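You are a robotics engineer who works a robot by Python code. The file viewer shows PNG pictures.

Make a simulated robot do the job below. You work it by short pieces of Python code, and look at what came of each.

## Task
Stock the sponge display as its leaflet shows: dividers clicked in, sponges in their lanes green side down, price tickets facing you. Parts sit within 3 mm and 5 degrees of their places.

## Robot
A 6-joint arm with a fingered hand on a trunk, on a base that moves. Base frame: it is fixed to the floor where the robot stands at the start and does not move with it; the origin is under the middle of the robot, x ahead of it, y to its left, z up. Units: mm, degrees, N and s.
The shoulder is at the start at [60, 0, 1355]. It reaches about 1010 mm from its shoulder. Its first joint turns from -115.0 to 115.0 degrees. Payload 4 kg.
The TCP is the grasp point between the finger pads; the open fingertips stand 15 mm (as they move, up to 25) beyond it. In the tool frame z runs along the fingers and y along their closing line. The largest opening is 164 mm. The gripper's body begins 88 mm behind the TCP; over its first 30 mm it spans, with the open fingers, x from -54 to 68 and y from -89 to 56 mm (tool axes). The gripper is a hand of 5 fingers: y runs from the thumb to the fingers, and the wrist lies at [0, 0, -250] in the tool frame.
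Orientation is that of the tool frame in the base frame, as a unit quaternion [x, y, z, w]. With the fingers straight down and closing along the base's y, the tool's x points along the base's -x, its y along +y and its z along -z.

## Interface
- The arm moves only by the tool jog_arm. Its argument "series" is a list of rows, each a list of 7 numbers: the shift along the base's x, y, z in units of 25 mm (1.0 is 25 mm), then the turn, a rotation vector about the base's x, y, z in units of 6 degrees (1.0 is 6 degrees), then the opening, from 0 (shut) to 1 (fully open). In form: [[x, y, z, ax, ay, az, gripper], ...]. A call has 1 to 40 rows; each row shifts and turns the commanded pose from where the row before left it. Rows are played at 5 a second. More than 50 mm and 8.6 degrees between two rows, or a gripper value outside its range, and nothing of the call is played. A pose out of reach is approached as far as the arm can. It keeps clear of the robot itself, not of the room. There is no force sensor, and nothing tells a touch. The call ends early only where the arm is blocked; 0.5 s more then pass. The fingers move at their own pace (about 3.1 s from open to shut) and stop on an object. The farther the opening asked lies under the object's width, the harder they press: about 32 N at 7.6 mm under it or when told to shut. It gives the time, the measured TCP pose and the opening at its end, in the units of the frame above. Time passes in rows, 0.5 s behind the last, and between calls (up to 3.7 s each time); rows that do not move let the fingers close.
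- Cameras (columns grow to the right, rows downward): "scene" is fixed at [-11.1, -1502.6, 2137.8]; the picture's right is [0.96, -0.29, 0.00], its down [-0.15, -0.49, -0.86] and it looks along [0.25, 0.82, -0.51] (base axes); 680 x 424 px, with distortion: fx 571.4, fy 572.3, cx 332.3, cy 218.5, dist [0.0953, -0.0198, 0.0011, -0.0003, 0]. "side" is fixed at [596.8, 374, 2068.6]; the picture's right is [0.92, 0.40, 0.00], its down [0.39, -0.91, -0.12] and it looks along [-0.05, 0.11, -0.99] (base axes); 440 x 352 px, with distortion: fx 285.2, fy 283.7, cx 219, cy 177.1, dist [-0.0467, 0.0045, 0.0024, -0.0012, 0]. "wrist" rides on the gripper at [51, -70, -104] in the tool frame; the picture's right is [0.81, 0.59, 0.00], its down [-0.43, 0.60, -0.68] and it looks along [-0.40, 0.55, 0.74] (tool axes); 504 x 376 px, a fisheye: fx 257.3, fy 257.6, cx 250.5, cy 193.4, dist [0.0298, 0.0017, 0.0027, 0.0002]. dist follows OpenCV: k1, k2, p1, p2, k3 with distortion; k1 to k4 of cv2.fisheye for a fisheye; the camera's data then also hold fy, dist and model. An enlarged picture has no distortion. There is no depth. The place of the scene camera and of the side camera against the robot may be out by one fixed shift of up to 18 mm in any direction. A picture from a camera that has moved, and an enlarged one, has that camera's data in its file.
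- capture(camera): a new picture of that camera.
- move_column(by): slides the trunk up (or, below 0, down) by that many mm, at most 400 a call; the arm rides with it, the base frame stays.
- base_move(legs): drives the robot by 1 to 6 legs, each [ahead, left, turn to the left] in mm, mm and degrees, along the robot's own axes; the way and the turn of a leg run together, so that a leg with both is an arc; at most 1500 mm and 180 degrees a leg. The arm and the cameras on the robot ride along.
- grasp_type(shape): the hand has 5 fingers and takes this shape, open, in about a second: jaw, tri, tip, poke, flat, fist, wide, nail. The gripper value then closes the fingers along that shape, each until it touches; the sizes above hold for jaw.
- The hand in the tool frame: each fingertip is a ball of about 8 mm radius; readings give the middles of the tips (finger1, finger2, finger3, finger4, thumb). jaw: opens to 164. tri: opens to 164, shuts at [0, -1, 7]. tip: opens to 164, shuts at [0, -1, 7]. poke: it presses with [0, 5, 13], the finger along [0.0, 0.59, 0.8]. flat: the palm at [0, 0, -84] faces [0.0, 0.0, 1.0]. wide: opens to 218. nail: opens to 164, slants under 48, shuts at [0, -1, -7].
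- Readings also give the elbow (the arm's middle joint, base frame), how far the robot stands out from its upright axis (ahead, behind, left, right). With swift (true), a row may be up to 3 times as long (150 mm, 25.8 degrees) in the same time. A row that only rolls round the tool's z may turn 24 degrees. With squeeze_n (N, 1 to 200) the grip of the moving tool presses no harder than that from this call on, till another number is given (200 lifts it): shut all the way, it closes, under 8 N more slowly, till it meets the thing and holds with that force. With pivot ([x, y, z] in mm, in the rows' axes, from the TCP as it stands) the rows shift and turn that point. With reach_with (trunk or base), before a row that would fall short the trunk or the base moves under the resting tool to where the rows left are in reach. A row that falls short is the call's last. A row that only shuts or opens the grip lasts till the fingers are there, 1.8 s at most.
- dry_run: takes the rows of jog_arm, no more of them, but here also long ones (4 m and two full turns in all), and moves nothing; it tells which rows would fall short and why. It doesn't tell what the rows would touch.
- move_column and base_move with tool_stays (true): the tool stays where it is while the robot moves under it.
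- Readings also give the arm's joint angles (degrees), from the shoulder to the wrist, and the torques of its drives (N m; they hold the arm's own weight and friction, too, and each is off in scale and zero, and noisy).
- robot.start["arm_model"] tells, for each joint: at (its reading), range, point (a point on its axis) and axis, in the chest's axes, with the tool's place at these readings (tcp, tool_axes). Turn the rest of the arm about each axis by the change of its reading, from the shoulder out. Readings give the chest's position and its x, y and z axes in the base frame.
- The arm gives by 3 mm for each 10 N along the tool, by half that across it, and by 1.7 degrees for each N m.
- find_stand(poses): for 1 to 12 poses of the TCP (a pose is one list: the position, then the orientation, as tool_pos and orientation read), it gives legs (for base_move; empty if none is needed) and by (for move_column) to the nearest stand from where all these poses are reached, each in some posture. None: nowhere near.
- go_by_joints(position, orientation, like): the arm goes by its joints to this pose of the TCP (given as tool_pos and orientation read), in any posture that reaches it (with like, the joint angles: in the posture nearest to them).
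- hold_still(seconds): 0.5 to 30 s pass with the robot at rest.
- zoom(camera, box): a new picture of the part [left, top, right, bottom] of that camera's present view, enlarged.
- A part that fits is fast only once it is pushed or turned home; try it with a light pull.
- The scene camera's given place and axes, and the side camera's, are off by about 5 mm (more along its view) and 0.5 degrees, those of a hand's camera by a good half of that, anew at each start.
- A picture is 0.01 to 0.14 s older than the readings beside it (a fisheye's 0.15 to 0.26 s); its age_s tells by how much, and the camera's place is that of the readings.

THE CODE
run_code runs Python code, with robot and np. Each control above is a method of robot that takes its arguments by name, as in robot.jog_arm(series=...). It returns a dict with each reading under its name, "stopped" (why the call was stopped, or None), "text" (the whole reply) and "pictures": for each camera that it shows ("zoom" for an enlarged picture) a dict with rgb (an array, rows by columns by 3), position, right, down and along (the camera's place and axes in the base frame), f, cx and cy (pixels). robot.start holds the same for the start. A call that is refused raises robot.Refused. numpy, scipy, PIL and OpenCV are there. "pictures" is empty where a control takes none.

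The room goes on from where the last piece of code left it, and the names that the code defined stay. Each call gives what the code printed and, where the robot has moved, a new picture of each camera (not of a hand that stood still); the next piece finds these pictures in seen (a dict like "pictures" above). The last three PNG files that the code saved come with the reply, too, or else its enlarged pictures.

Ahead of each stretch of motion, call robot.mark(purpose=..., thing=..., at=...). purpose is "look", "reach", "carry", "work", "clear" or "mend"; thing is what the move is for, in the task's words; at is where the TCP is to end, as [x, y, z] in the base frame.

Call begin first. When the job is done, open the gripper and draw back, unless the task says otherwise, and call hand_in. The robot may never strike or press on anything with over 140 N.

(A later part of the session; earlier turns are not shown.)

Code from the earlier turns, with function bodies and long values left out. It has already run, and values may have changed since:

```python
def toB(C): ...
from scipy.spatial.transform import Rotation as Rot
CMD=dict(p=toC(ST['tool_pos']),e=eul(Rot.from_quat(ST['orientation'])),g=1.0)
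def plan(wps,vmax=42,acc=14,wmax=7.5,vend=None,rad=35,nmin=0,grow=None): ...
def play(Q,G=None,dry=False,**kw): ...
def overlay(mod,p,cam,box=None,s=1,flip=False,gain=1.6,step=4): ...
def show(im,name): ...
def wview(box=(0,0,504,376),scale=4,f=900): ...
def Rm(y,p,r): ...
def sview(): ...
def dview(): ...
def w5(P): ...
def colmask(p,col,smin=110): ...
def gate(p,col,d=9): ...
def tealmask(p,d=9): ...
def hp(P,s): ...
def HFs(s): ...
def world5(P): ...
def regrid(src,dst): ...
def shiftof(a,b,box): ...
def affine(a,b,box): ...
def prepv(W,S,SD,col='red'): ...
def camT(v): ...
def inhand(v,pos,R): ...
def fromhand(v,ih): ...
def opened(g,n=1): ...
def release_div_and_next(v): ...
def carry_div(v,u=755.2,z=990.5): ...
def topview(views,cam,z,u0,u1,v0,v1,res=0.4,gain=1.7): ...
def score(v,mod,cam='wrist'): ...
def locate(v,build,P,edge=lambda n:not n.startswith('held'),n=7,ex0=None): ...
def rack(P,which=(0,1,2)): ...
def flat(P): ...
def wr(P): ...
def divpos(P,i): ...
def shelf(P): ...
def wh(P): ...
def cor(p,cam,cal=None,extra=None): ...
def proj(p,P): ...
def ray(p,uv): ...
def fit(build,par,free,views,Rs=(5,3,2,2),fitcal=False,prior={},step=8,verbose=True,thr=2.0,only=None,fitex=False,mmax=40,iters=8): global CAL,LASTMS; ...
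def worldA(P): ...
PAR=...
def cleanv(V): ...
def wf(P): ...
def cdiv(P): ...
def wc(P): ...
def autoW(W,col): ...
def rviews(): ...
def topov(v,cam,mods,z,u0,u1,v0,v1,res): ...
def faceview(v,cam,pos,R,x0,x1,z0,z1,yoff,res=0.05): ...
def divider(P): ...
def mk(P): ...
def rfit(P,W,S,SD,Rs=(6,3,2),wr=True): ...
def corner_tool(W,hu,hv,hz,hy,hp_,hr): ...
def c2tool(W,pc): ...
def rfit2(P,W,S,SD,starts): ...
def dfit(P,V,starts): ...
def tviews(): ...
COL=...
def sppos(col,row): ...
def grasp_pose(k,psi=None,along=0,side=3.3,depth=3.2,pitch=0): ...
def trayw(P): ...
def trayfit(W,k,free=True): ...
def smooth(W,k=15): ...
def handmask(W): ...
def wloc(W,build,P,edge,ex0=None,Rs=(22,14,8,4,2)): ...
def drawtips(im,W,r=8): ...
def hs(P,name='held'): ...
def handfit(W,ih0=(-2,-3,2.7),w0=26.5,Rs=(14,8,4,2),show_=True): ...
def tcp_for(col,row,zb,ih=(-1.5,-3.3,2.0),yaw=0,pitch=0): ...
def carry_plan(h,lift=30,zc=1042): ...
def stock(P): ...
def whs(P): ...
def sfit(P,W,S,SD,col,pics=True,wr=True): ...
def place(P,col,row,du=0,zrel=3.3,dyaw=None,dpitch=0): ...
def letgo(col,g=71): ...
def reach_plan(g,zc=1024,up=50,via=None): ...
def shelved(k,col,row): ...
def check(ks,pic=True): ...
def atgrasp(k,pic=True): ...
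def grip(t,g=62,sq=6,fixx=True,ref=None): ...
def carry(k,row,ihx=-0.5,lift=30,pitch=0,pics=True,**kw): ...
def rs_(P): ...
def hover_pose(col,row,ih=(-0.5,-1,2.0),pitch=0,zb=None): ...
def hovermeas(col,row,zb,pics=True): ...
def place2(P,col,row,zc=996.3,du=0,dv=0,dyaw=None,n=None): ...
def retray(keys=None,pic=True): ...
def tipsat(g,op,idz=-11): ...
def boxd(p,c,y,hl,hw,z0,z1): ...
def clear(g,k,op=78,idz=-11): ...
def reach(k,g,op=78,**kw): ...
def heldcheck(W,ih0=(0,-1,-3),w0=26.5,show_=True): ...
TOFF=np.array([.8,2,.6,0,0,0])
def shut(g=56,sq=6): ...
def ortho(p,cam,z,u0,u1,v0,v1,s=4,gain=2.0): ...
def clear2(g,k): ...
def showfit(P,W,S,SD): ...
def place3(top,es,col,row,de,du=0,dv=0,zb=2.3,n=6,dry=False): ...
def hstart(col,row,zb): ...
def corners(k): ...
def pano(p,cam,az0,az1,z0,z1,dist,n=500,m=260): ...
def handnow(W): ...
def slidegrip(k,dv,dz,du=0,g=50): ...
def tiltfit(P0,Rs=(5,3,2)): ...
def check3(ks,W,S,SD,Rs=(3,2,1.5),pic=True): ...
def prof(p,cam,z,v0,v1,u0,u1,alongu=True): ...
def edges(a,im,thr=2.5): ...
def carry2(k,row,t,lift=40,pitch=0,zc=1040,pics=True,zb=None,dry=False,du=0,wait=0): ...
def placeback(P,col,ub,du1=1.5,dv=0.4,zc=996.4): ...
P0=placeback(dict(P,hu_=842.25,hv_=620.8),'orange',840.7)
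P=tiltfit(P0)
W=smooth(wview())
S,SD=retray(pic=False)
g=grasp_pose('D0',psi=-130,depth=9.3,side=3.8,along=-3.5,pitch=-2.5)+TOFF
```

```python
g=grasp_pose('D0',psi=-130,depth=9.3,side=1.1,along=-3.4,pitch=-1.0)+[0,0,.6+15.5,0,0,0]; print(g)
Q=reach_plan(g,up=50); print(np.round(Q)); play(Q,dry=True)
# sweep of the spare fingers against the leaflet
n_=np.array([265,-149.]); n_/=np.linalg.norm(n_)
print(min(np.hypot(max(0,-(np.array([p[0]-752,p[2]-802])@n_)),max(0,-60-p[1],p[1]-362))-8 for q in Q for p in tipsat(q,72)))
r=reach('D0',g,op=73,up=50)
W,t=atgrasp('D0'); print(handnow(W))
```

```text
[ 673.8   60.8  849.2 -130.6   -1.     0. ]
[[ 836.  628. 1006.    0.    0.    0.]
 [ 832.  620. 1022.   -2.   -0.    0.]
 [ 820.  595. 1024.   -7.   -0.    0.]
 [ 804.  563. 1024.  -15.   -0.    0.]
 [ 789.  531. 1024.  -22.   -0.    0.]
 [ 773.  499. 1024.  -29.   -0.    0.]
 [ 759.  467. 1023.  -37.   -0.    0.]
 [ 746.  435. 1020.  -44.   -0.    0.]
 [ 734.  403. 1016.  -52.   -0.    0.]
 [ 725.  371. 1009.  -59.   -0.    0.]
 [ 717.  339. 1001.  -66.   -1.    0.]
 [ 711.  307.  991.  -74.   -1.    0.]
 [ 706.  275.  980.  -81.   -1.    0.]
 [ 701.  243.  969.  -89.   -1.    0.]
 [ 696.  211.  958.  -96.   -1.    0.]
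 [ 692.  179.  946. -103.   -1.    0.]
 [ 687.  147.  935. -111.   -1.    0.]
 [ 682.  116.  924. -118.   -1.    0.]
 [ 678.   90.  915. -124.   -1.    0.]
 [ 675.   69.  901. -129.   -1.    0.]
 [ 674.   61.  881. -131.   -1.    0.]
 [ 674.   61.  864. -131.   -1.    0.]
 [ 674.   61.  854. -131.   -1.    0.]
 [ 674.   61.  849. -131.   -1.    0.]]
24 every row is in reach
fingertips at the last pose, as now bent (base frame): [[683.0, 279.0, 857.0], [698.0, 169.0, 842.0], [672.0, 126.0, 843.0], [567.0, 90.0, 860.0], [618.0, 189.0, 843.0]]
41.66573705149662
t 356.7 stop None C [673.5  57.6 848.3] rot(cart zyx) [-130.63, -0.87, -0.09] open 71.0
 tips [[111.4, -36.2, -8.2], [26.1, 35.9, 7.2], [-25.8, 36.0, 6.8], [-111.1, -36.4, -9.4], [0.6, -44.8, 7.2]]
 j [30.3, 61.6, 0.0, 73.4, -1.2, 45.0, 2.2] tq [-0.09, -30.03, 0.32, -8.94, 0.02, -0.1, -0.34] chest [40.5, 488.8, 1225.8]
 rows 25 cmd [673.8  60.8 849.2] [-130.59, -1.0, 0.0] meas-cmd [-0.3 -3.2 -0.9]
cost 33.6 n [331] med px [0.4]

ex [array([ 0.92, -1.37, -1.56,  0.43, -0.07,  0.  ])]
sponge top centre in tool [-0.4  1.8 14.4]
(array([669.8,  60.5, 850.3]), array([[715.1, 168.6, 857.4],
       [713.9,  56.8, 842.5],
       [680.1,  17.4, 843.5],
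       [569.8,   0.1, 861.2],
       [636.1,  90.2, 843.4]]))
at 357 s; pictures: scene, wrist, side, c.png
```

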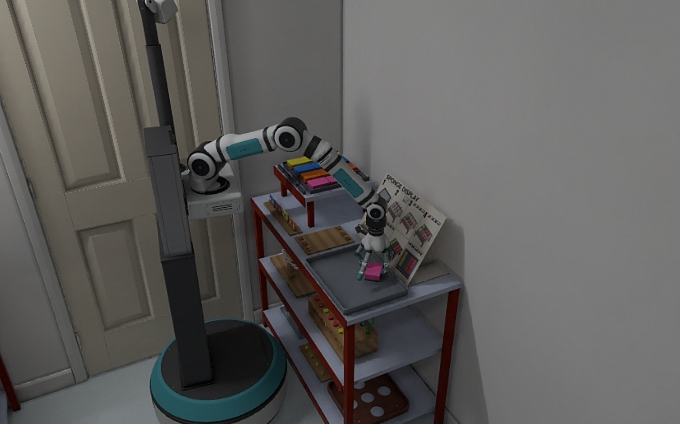

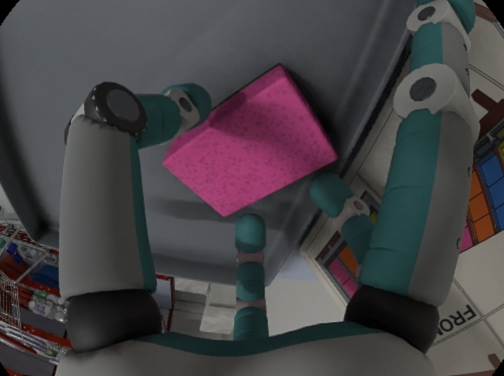

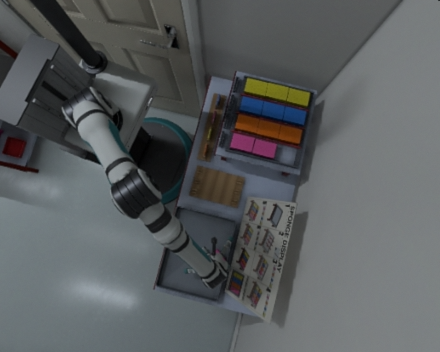

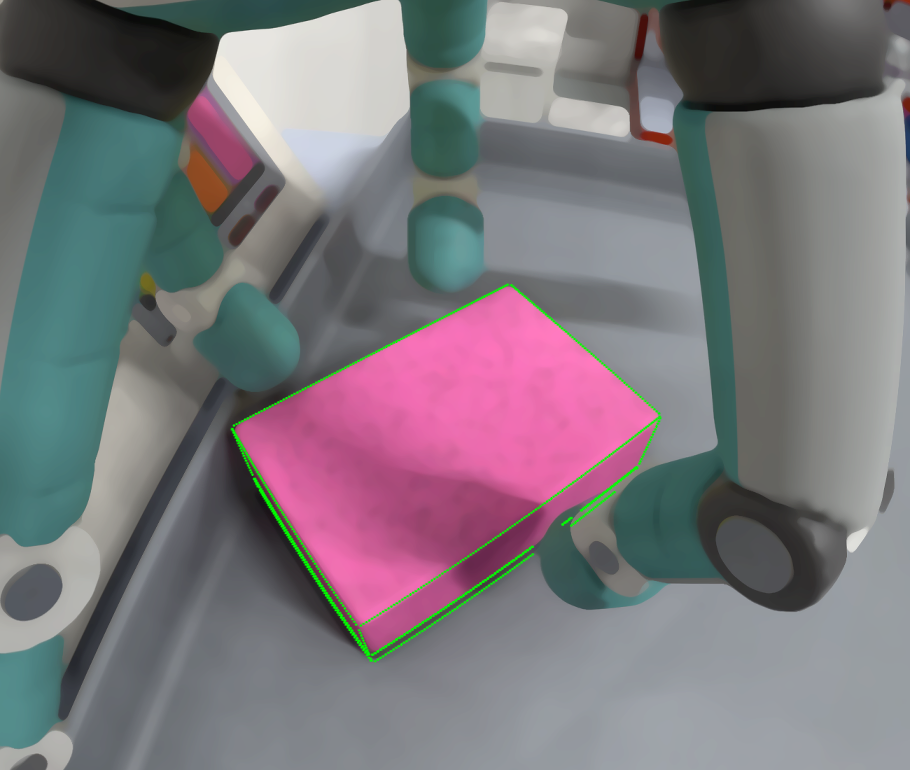

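```python
def slidegrip(k,dv,dz,du=0,g=51,wait=3):
    a=np.r_[CMD['p'],CMD['e']]; sv=np.array([.08,.25,.52,.82,1,1]); sz=np.array([.04,.2,.5,.8,.97,1]); Q=np.tile(a,(6,1)); Q[:,0]+=du*sv; Q[:,1]+=dv*sv; Q[:,2]+=dz*sz
    G=np.r_[[CMD['g']]*5,CMD['g']-4/164,[g/164]*(wait+1)]; Q=np.vstack([Q]+[Q[-1]]*(wait+1))
    robot.mark(purpose='reach',thing=COL[k]+' sponge',at=toB(Q[-1,:3]).tolist()); return play(Q,G,squeeze_n=6)
r=slidegrip('D0',6.5,-16.8,du=-4.3)
W=smooth(wview()); t2=heldcheck(W,(-2.5,-0.5,-3.5))
```

```text
t 360.1 stop None C [668.6  65.6 833.2] rot(cart zyx) [-130.63, -0.87, -0.09] open 57.4
 tips [[99.1, -31.7, -0.4], [21.0, 28.1, 6.0], [-20.8, 28.8, 6.0], [-94.8, -31.4, 2.8], [0.2, -35.5, 6.3]]
 j [30.1, 62.5, 0.0, 74.5, -1.2, 42.9, 2.5] tq [0.11, -29.35, 0.11, -9.26, 0.09, -0.04, -0.33] chest [40.5, 488.7, 1225.8]
 rows 10 cmd [669.5  67.3 832.4] [-130.59, -1.0, 0.0] meas-cmd [-0.9 -1.7  0.8]
in hand: top centre [-3.6, -0.9, -4.0] yaw 0.9 width 50.0
at 360 s; pictures: scene, wrist, side, c.png
```

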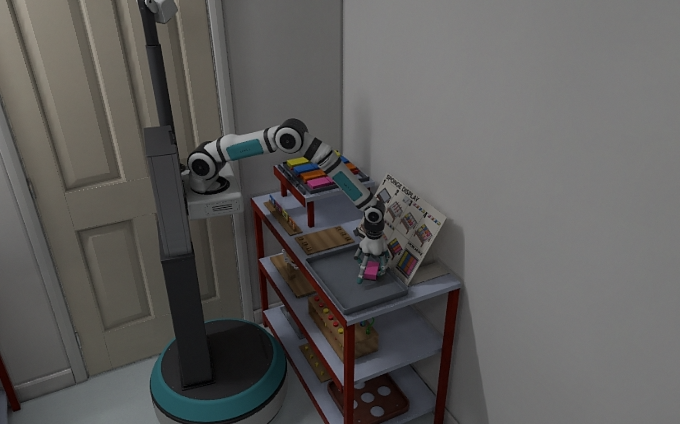

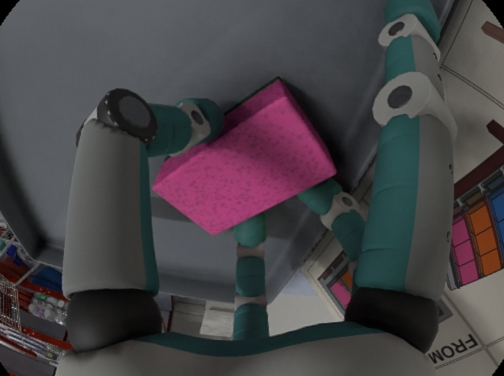

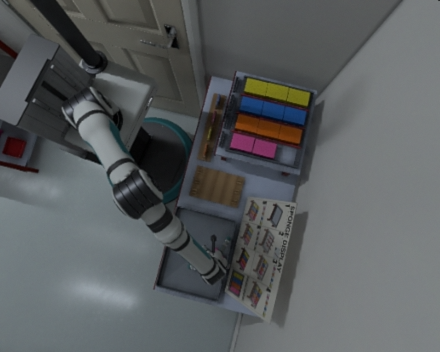

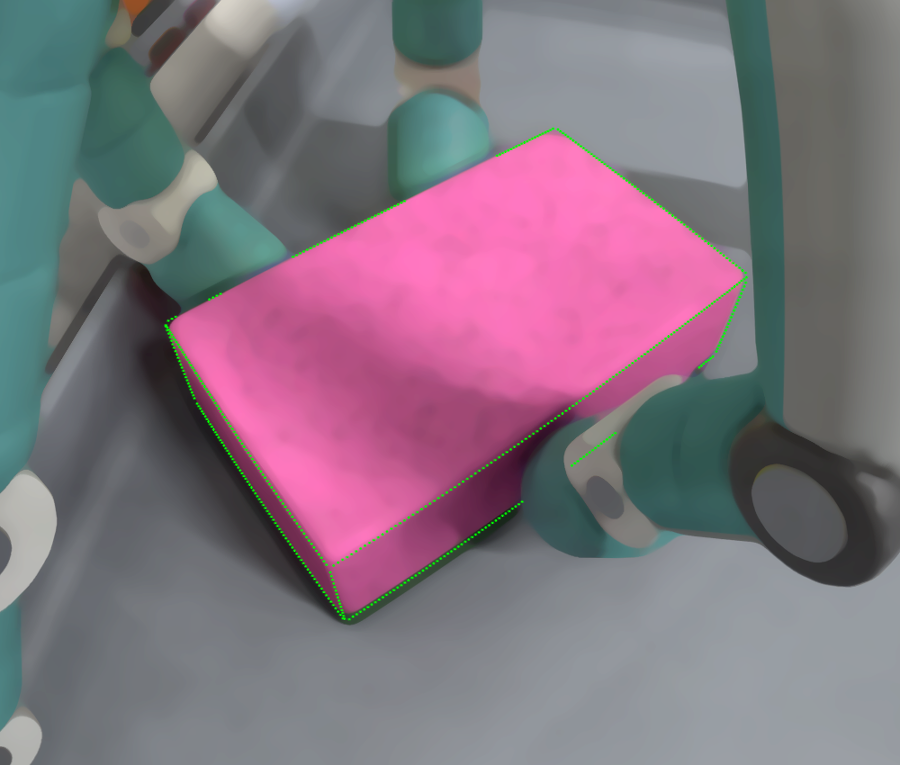

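```python
HP0=2.5
P=carry2('D0',2,t2+[0,-.3,.3],lift=64,zb=36,pitch=1.5,zc=1043,du=1.0)
```

```text
t 366.6 stop None C [ 837.3  543.8 1023.6] rot(cart zyx) [-0.24, 1.49, 0.0] open 49.9
 tips [[109.6, -34.7, -6.8], [18.9, 26.1, 7.4], [-18.5, 26.9, 7.6], [-107.1, -34.5, -6.2], [-0.1, -32.6, 6.7]]
 j [-15.4, 49.0, 0.0, 68.6, 0.2, 63.8, -83.4] tq [0.33, -29.16, 0.09, -10.5, 0.13, -0.07, -0.42] chest [41.8, 492.7, 1224.8]
 rows 28 cmd [ 837.1  546.9 1022.9] [0.15, 1.5, 0.0] meas-cmd [ 0.1 -3.   0.7]
cost 41.6 n [98, 138] med px [0.61, 1.02]
hu_=841.32(0.21), hv_=544.41(0.31), hz_=1024.35(0.38), hy_=-3.67(0.37), hp_=3.36(0.43), hr_=0.42(0.61), hW=26.06(0.19)
cost 59.2 n [490] med px [0.7]

ex [array([ 0.27,  1.32, -0.44, -0.1 , -0.05,  0.08])]
cost 160.1 n [818, 102, 139] med px [0.76, 0.61, 0.86]
hu_=841.07(0.13), hv_=543.47(0.25), hz_=1025.02(0.28), hy_=-1.45(0.19), hp_=4.89(0.27), hr_=0.34(0.30), hW=25.68(0.20)
ex [array([ 0.3 ,  1.16, -0.49, -0.13, -0.07,  0.1 ])]
target [841.2 545.2 961.3]
in hand: top centre [-0.2, -6.3, -7.5] yaw -0.1 width 46.3
at 367 s; pictures: scene, wrist, side, a.png, c.png
```

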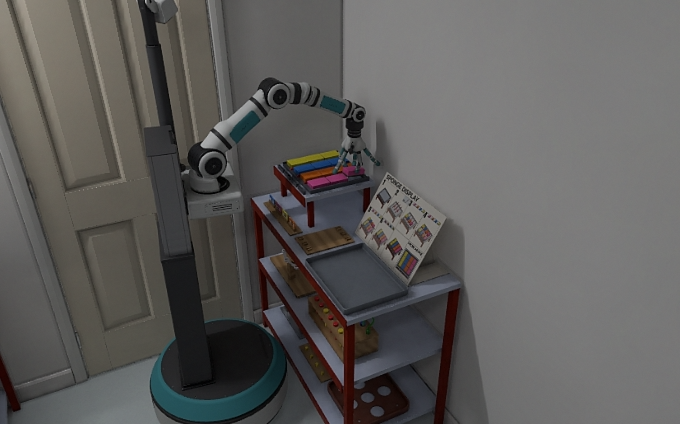

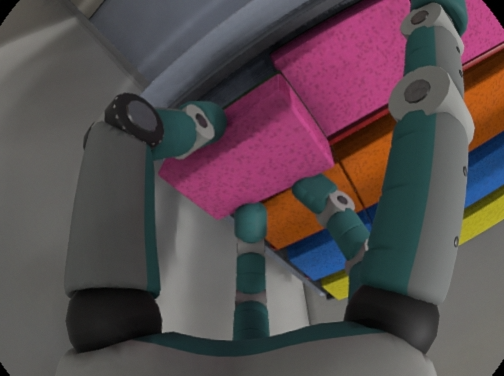

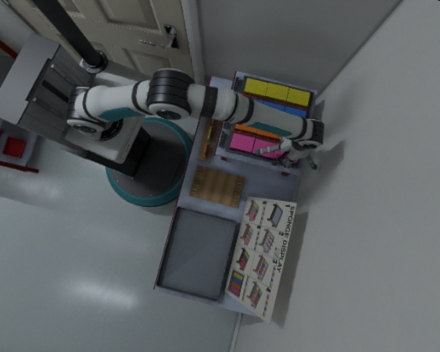

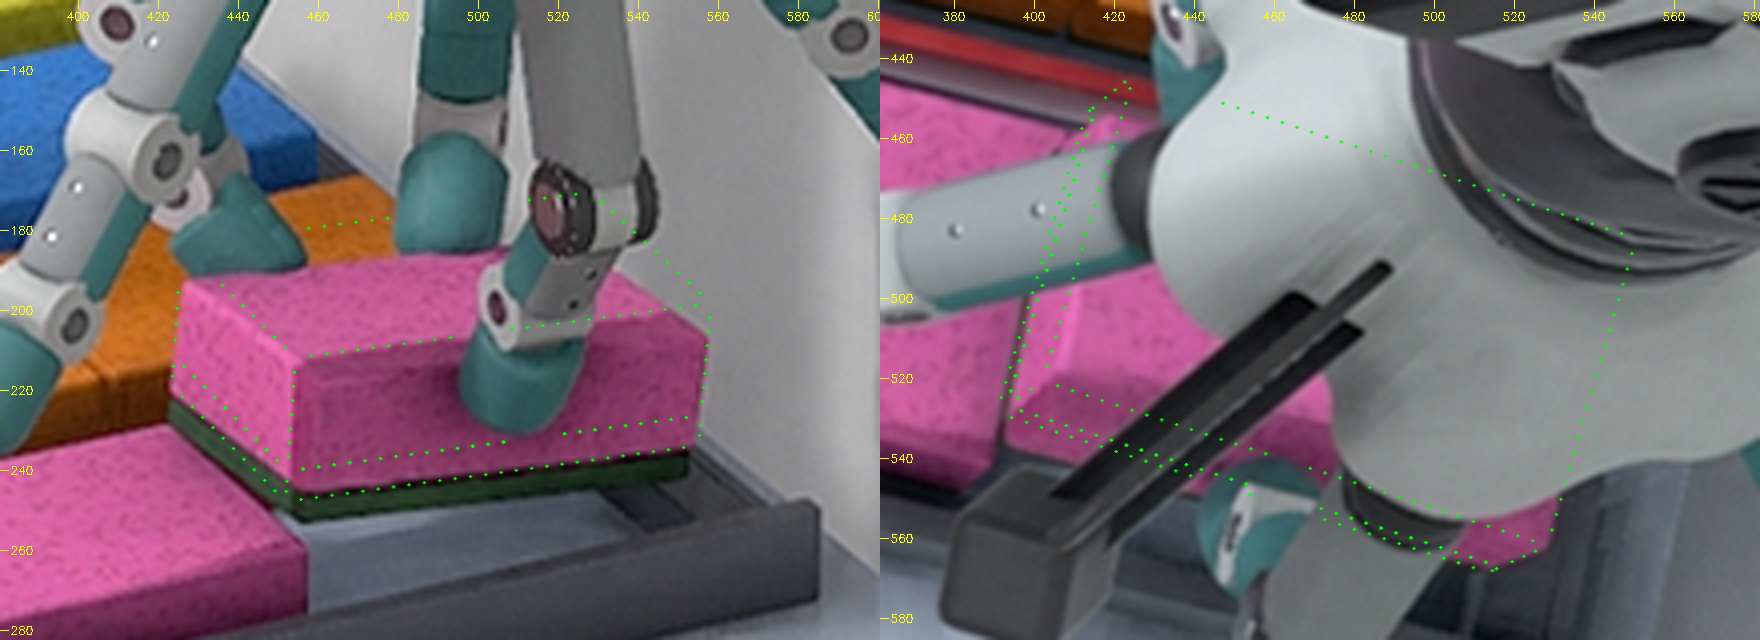

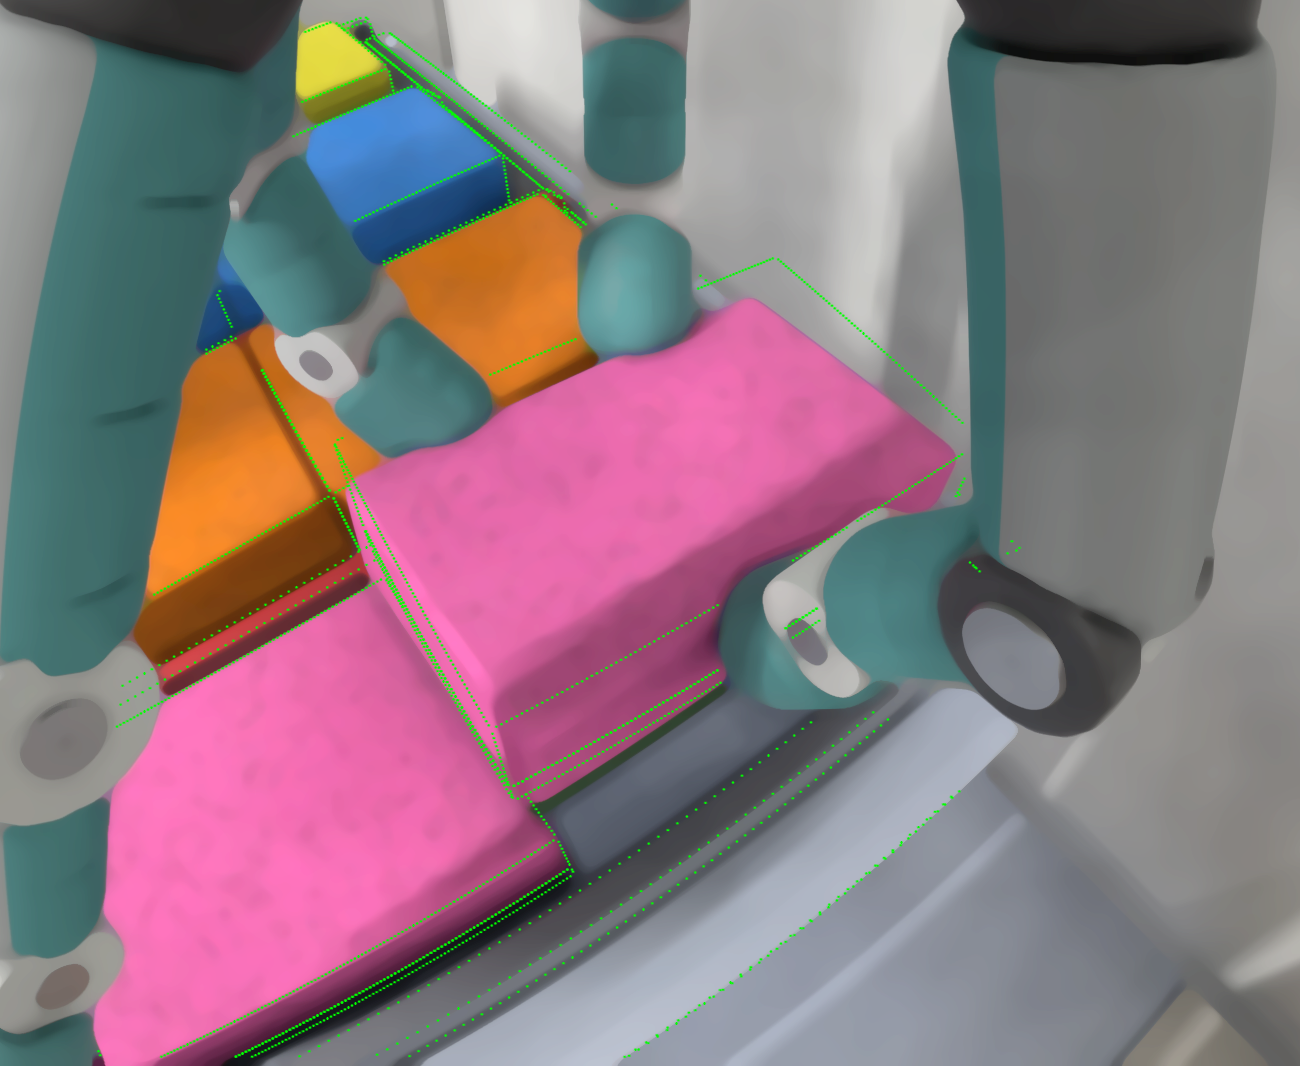

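```python
P=tiltfit(dict(P,hu_=842,hv_=544.5,hz_=1019,hy_=0,hp_=6.5,hr_=-4,hW=26),Rs=(6,4,3,2))
```

```text
cost 60.2 n [498] med px [0.7]

ex [array([ 0.23,  1.31, -0.41, -0.1 , -0.04,  0.08])]
cost 33.2 n [156, 150] med px [0.2, 0.64]
hu_=841.43(0.16), hv_=543.63(0.28), hz_=1018.17(0.23), hy_=1.04(0.30), hp_=6.93(0.32), hr_=-2.41(0.48), hW=26.28(0.21)
cost 63.2 n [156, 152, 388] med px [0.47, 0.79, 0.26]
hu_=841.79(0.05), hv_=544.10(0.13), hz_=1017.60(0.11), hy_=1.07(0.13), hp_=7.29(0.16), hr_=-2.02(0.31), hW=26.26(0.07)
[[796.8 516.  995.2]
 [795.6 568.5 993.3]
 [880.7 517.6 984.4]
 [879.5 570.  982.6]]
[[ 800.4  517.1 1023.9]
 [ 799.2  569.5 1022. ]
 [ 884.3  518.6 1013.2]
 [ 883.1  571.1 1011.3]]
at 367 s; pictures: a.png, c.png
```

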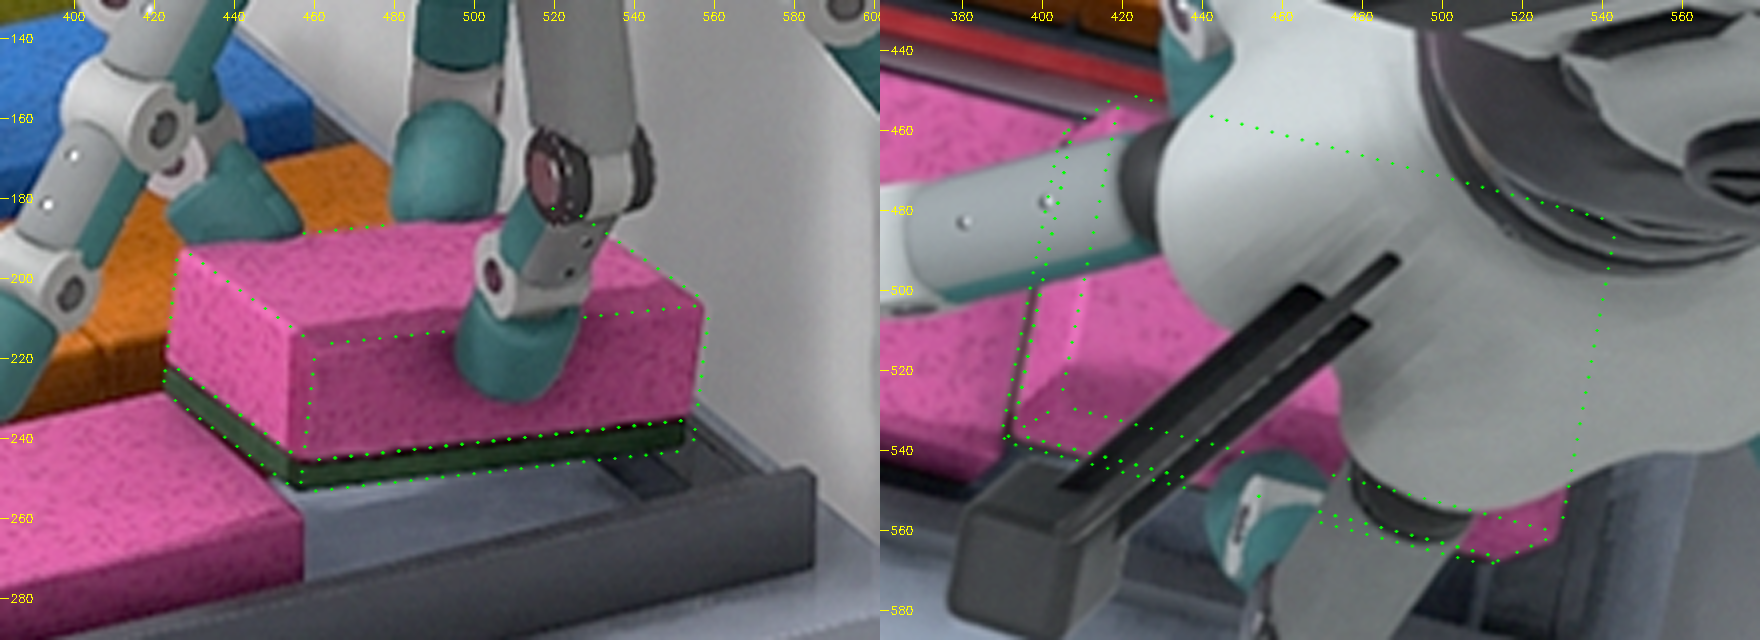

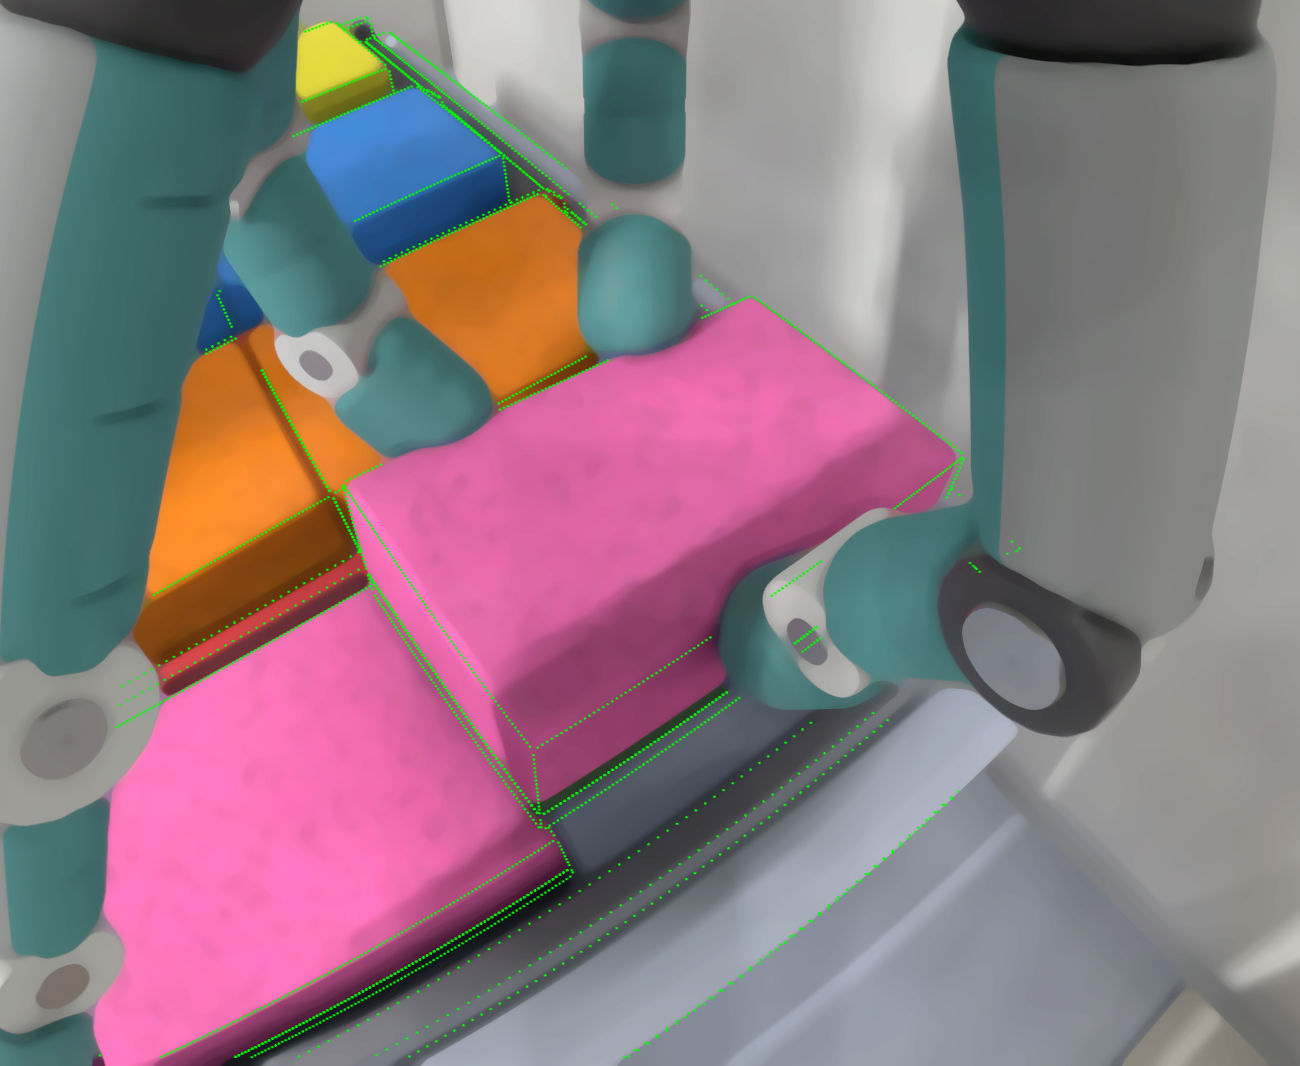

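```python
top=np.array([841.6,543.9,1017.9]); Rs=Rm(1.05,7.1,-2.2); bot=top-Rs@[0,0,29]; a=np.r_[CMD['p'],CMD['e']]; de=np.array([-1.2,-4,1.5]); print(bot)
path=[(840.4,544.4,989.3,.35),(842.6,545.3,988.6,.85),(842.7,545.6,986,1),(842.6,545.6,981.5,1),(841.2,545.6,978,1),(840.1,545.6,975,1),(840.0,545.6,970,1),(840.0,545.6,966.6,1),(840.0,545.6,965.6,1)]
Q=[]
for u,v,z,l in path:
    e=a[3:]+de*l; dR=Rm(*e)@Rm(*a[3:]).T; Q.append(np.r_[np.array([u,v,z])-dR@(bot-a[:3]),e])
    c=np.array([u,v,z])+np.array([[-42.3,0,0],[42.3,0,0]])@(dR@Rs).T; print(np.round(Q[-1],1),np.round(c[:,[0,2]].ravel(),1))
Q=np.array(Q)
robot.mark(purpose='carry',thing='pink sponge',at=toB(Q[-1,:3]).tolist()); r=play(Q)
es=Rot.from_matrix(dR@Rs).as_euler('ZYX',degrees=True); tp=np.array(path[-1][:3])+dR@Rs@[0,0,29]
PAR['C0U']-=.8
P=tiltfit(dict(P,hu_=tp[0],hv_=tp[1],hz_=tp[2],hy_=es[0],hp_=es[1],hr_=es[2]))
```

```text
[838.  542.7 989.1]
[ 838.7  548.2 1023.1   -0.3    0.1    0.5] [798.3 993.5 882.5 985.1]
[ 839.8  548.7 1022.3   -0.9   -1.9    1.3] [800.4 991.3 884.8 985.9]
[ 839.5  548.9 1019.7   -1.    -2.5    1.5] [800.5 988.3 884.9 983.7]
[ 839.4  548.9 1015.2   -1.    -2.5    1.5] [800.4 983.8 884.8 979.2]
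[ 838.   548.9 1011.7   -1.    -2.5    1.5] [799.  980.3 883.4 975.7]
[ 836.9  548.9 1008.7   -1.    -2.5    1.5] [797.9 977.3 882.3 972.7]
[ 836.8  548.9 1003.7   -1.    -2.5    1.5] [797.8 972.3 882.2 967.7]
[ 836.8  548.9 1000.3   -1.    -2.5    1.5] [797.8 968.9 882.2 964.3]
[836.8 548.9 999.3  -1.   -2.5   1.5] [797.8 967.9 882.2 963.3]
t 368.9 stop None C [ 838.6  546.1 1003.5] rot(cart zyx) [-1.19, -2.87, 1.64] open 51.8
 tips [[109.6, -34.7, -6.8], [19.0, 27.7, 6.1], [-18.5, 26.9, 7.6], [-107.1, -34.5, -6.2], [0.2, -35.0, 7.0]]
 j [-15.1, 47.5, 0.0, 74.4, 1.7, 55.1, -83.6] tq [-0.61, -22.49, 0.15, -8.31, 0.13, -0.11, -0.38] chest [41.6, 492.4, 1225.2]
 rows 9 cmd [836.8 548.9 999.3] [-1.05, -2.5, 1.5] meas-cmd [ 1.8 -2.9  4.2]
cost 43.5 n [385] med px [0.6]

ex [array([-1.15,  0.57,  0.31,  0.01, -0.11, -0.01])]
cost 20.1 n [41, 106] med px [0.52, 0.65]
hu_=841.57(0.46), hv_=547.65(0.34), hz_=990.78(0.52), hy_=2.02(0.41), hp_=2.23(0.46), hr_=1.74(0.74), hW=26.41(0.23)
cost 43.7 n [38, 125, 137] med px [0.79, 0.7, 0.54]
hu_=842.18(0.26), hv_=548.48(0.24), hz_=991.30(0.40), hy_=1.10(0.18), hp_=0.76(0.32), hr_=1.19(0.25), hW=27.32(0.14)
[[800.  521.  962.3]
 [799.  575.6 963.5]
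 [884.6 522.6 961.2]
 [883.6 577.2 962.3]]
[[800.4 520.4 991.3]
 [799.4 575.  992.4]
 [885.  522.  990.2]
 [884.  576.6 991.3]]
at 369 s; pictures: scene, wrist, side, a.png, c.png
```

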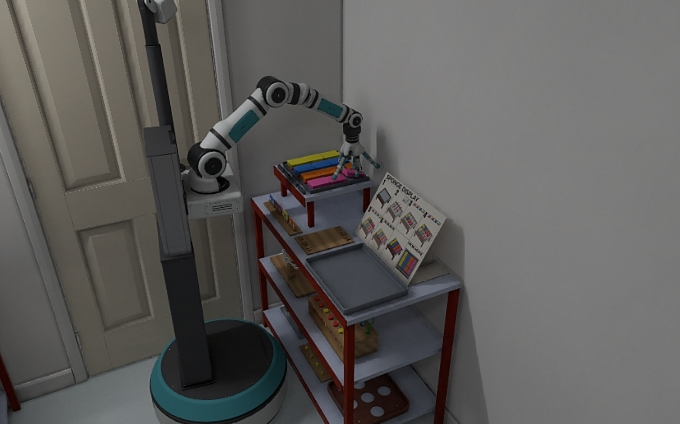

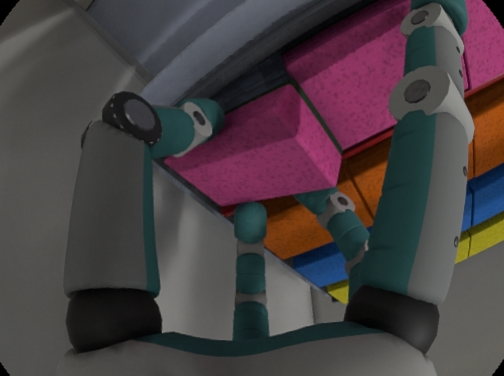

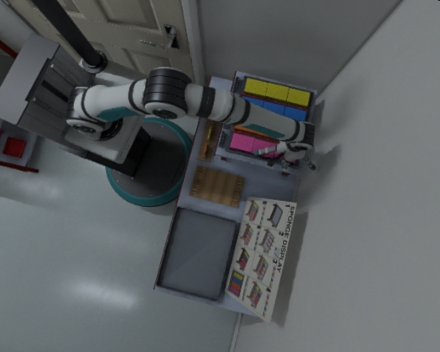

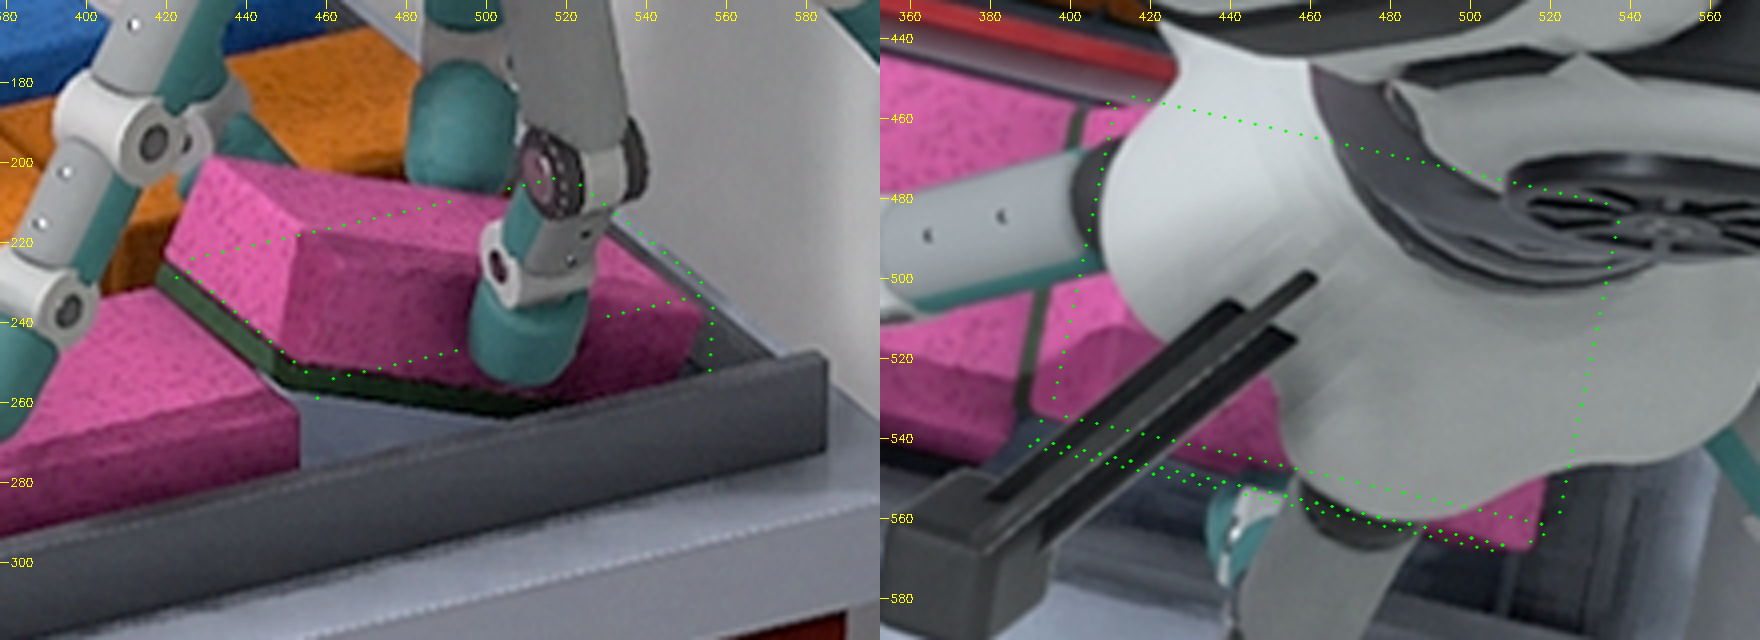

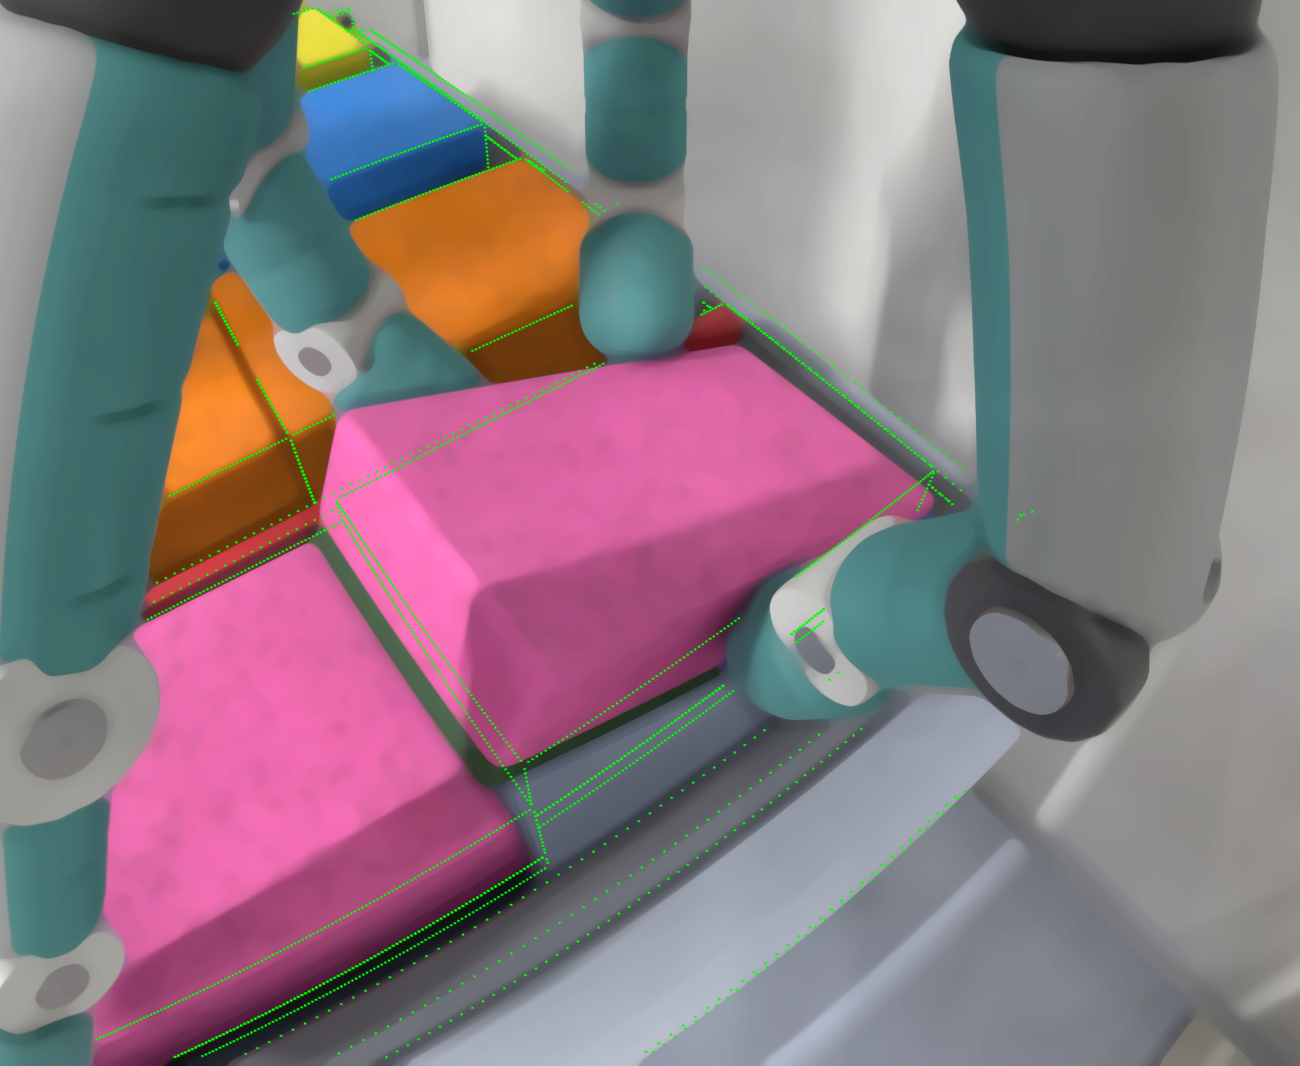

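```python
PAR['C0U']-=2.6
P=tiltfit(dict(P,hu_=843,hv_=546,hz_=1003,hy_=1,hp_=20,hr_=0,hW=26.5),Rs=(8,5,3,2))
SD=dview()
v=sppos('pink',1)[1]; print(edges(*prof(SD,'side',990.3,v+5,v+22,615,810),thr=8))
show(ortho(SD,'side',990.3,600,910,480,680,3.4,1.6),'b.png')
```

```text
cost 44.2 n [402] med px [0.6]

ex [array([-1.15,  0.59,  0.3 ,  0.02, -0.11, -0.01])]
cost 37.4 n [114, 162] med px [0.47, 0.55]
hu_=842.54(0.17), hv_=546.26(0.26), hz_=1004.31(0.30), hy_=1.70(0.35), hp_=19.18(0.33), hr_=-0.22(0.51), hW=26.08(0.19)
cost 65.6 n [115, 161, 406] med px [0.55, 0.77, 0.3]
hu_=843.15(0.03), hv_=545.97(0.18), hz_=1003.43(0.18), hy_=0.61(0.15), hp_=19.35(0.17), hr_=-1.49(0.35), hW=25.57(0.13)
[[794.1 519.1 990.7]
 [793.2 570.2 989.5]
 [874.  520.  962.7]
 [873.  571.1 961.5]]
[[ 803.7  520.  1018.1]
 [ 802.8  571.1 1016.8]
 [ 883.6  520.8  990. ]
 [ 882.6  572.   988.8]]
[(615.5, -22), (625.5, 111), (626.9, -18), (709.5, -88), (710.8, 87), (784.9, -8), (786.1, 10), (793.1, -13), (795.8, -29), (797.7, -12), (798.3, -9), (801.3, 102)]
at 369 s; pictures: a.png, c.png, b.png
```

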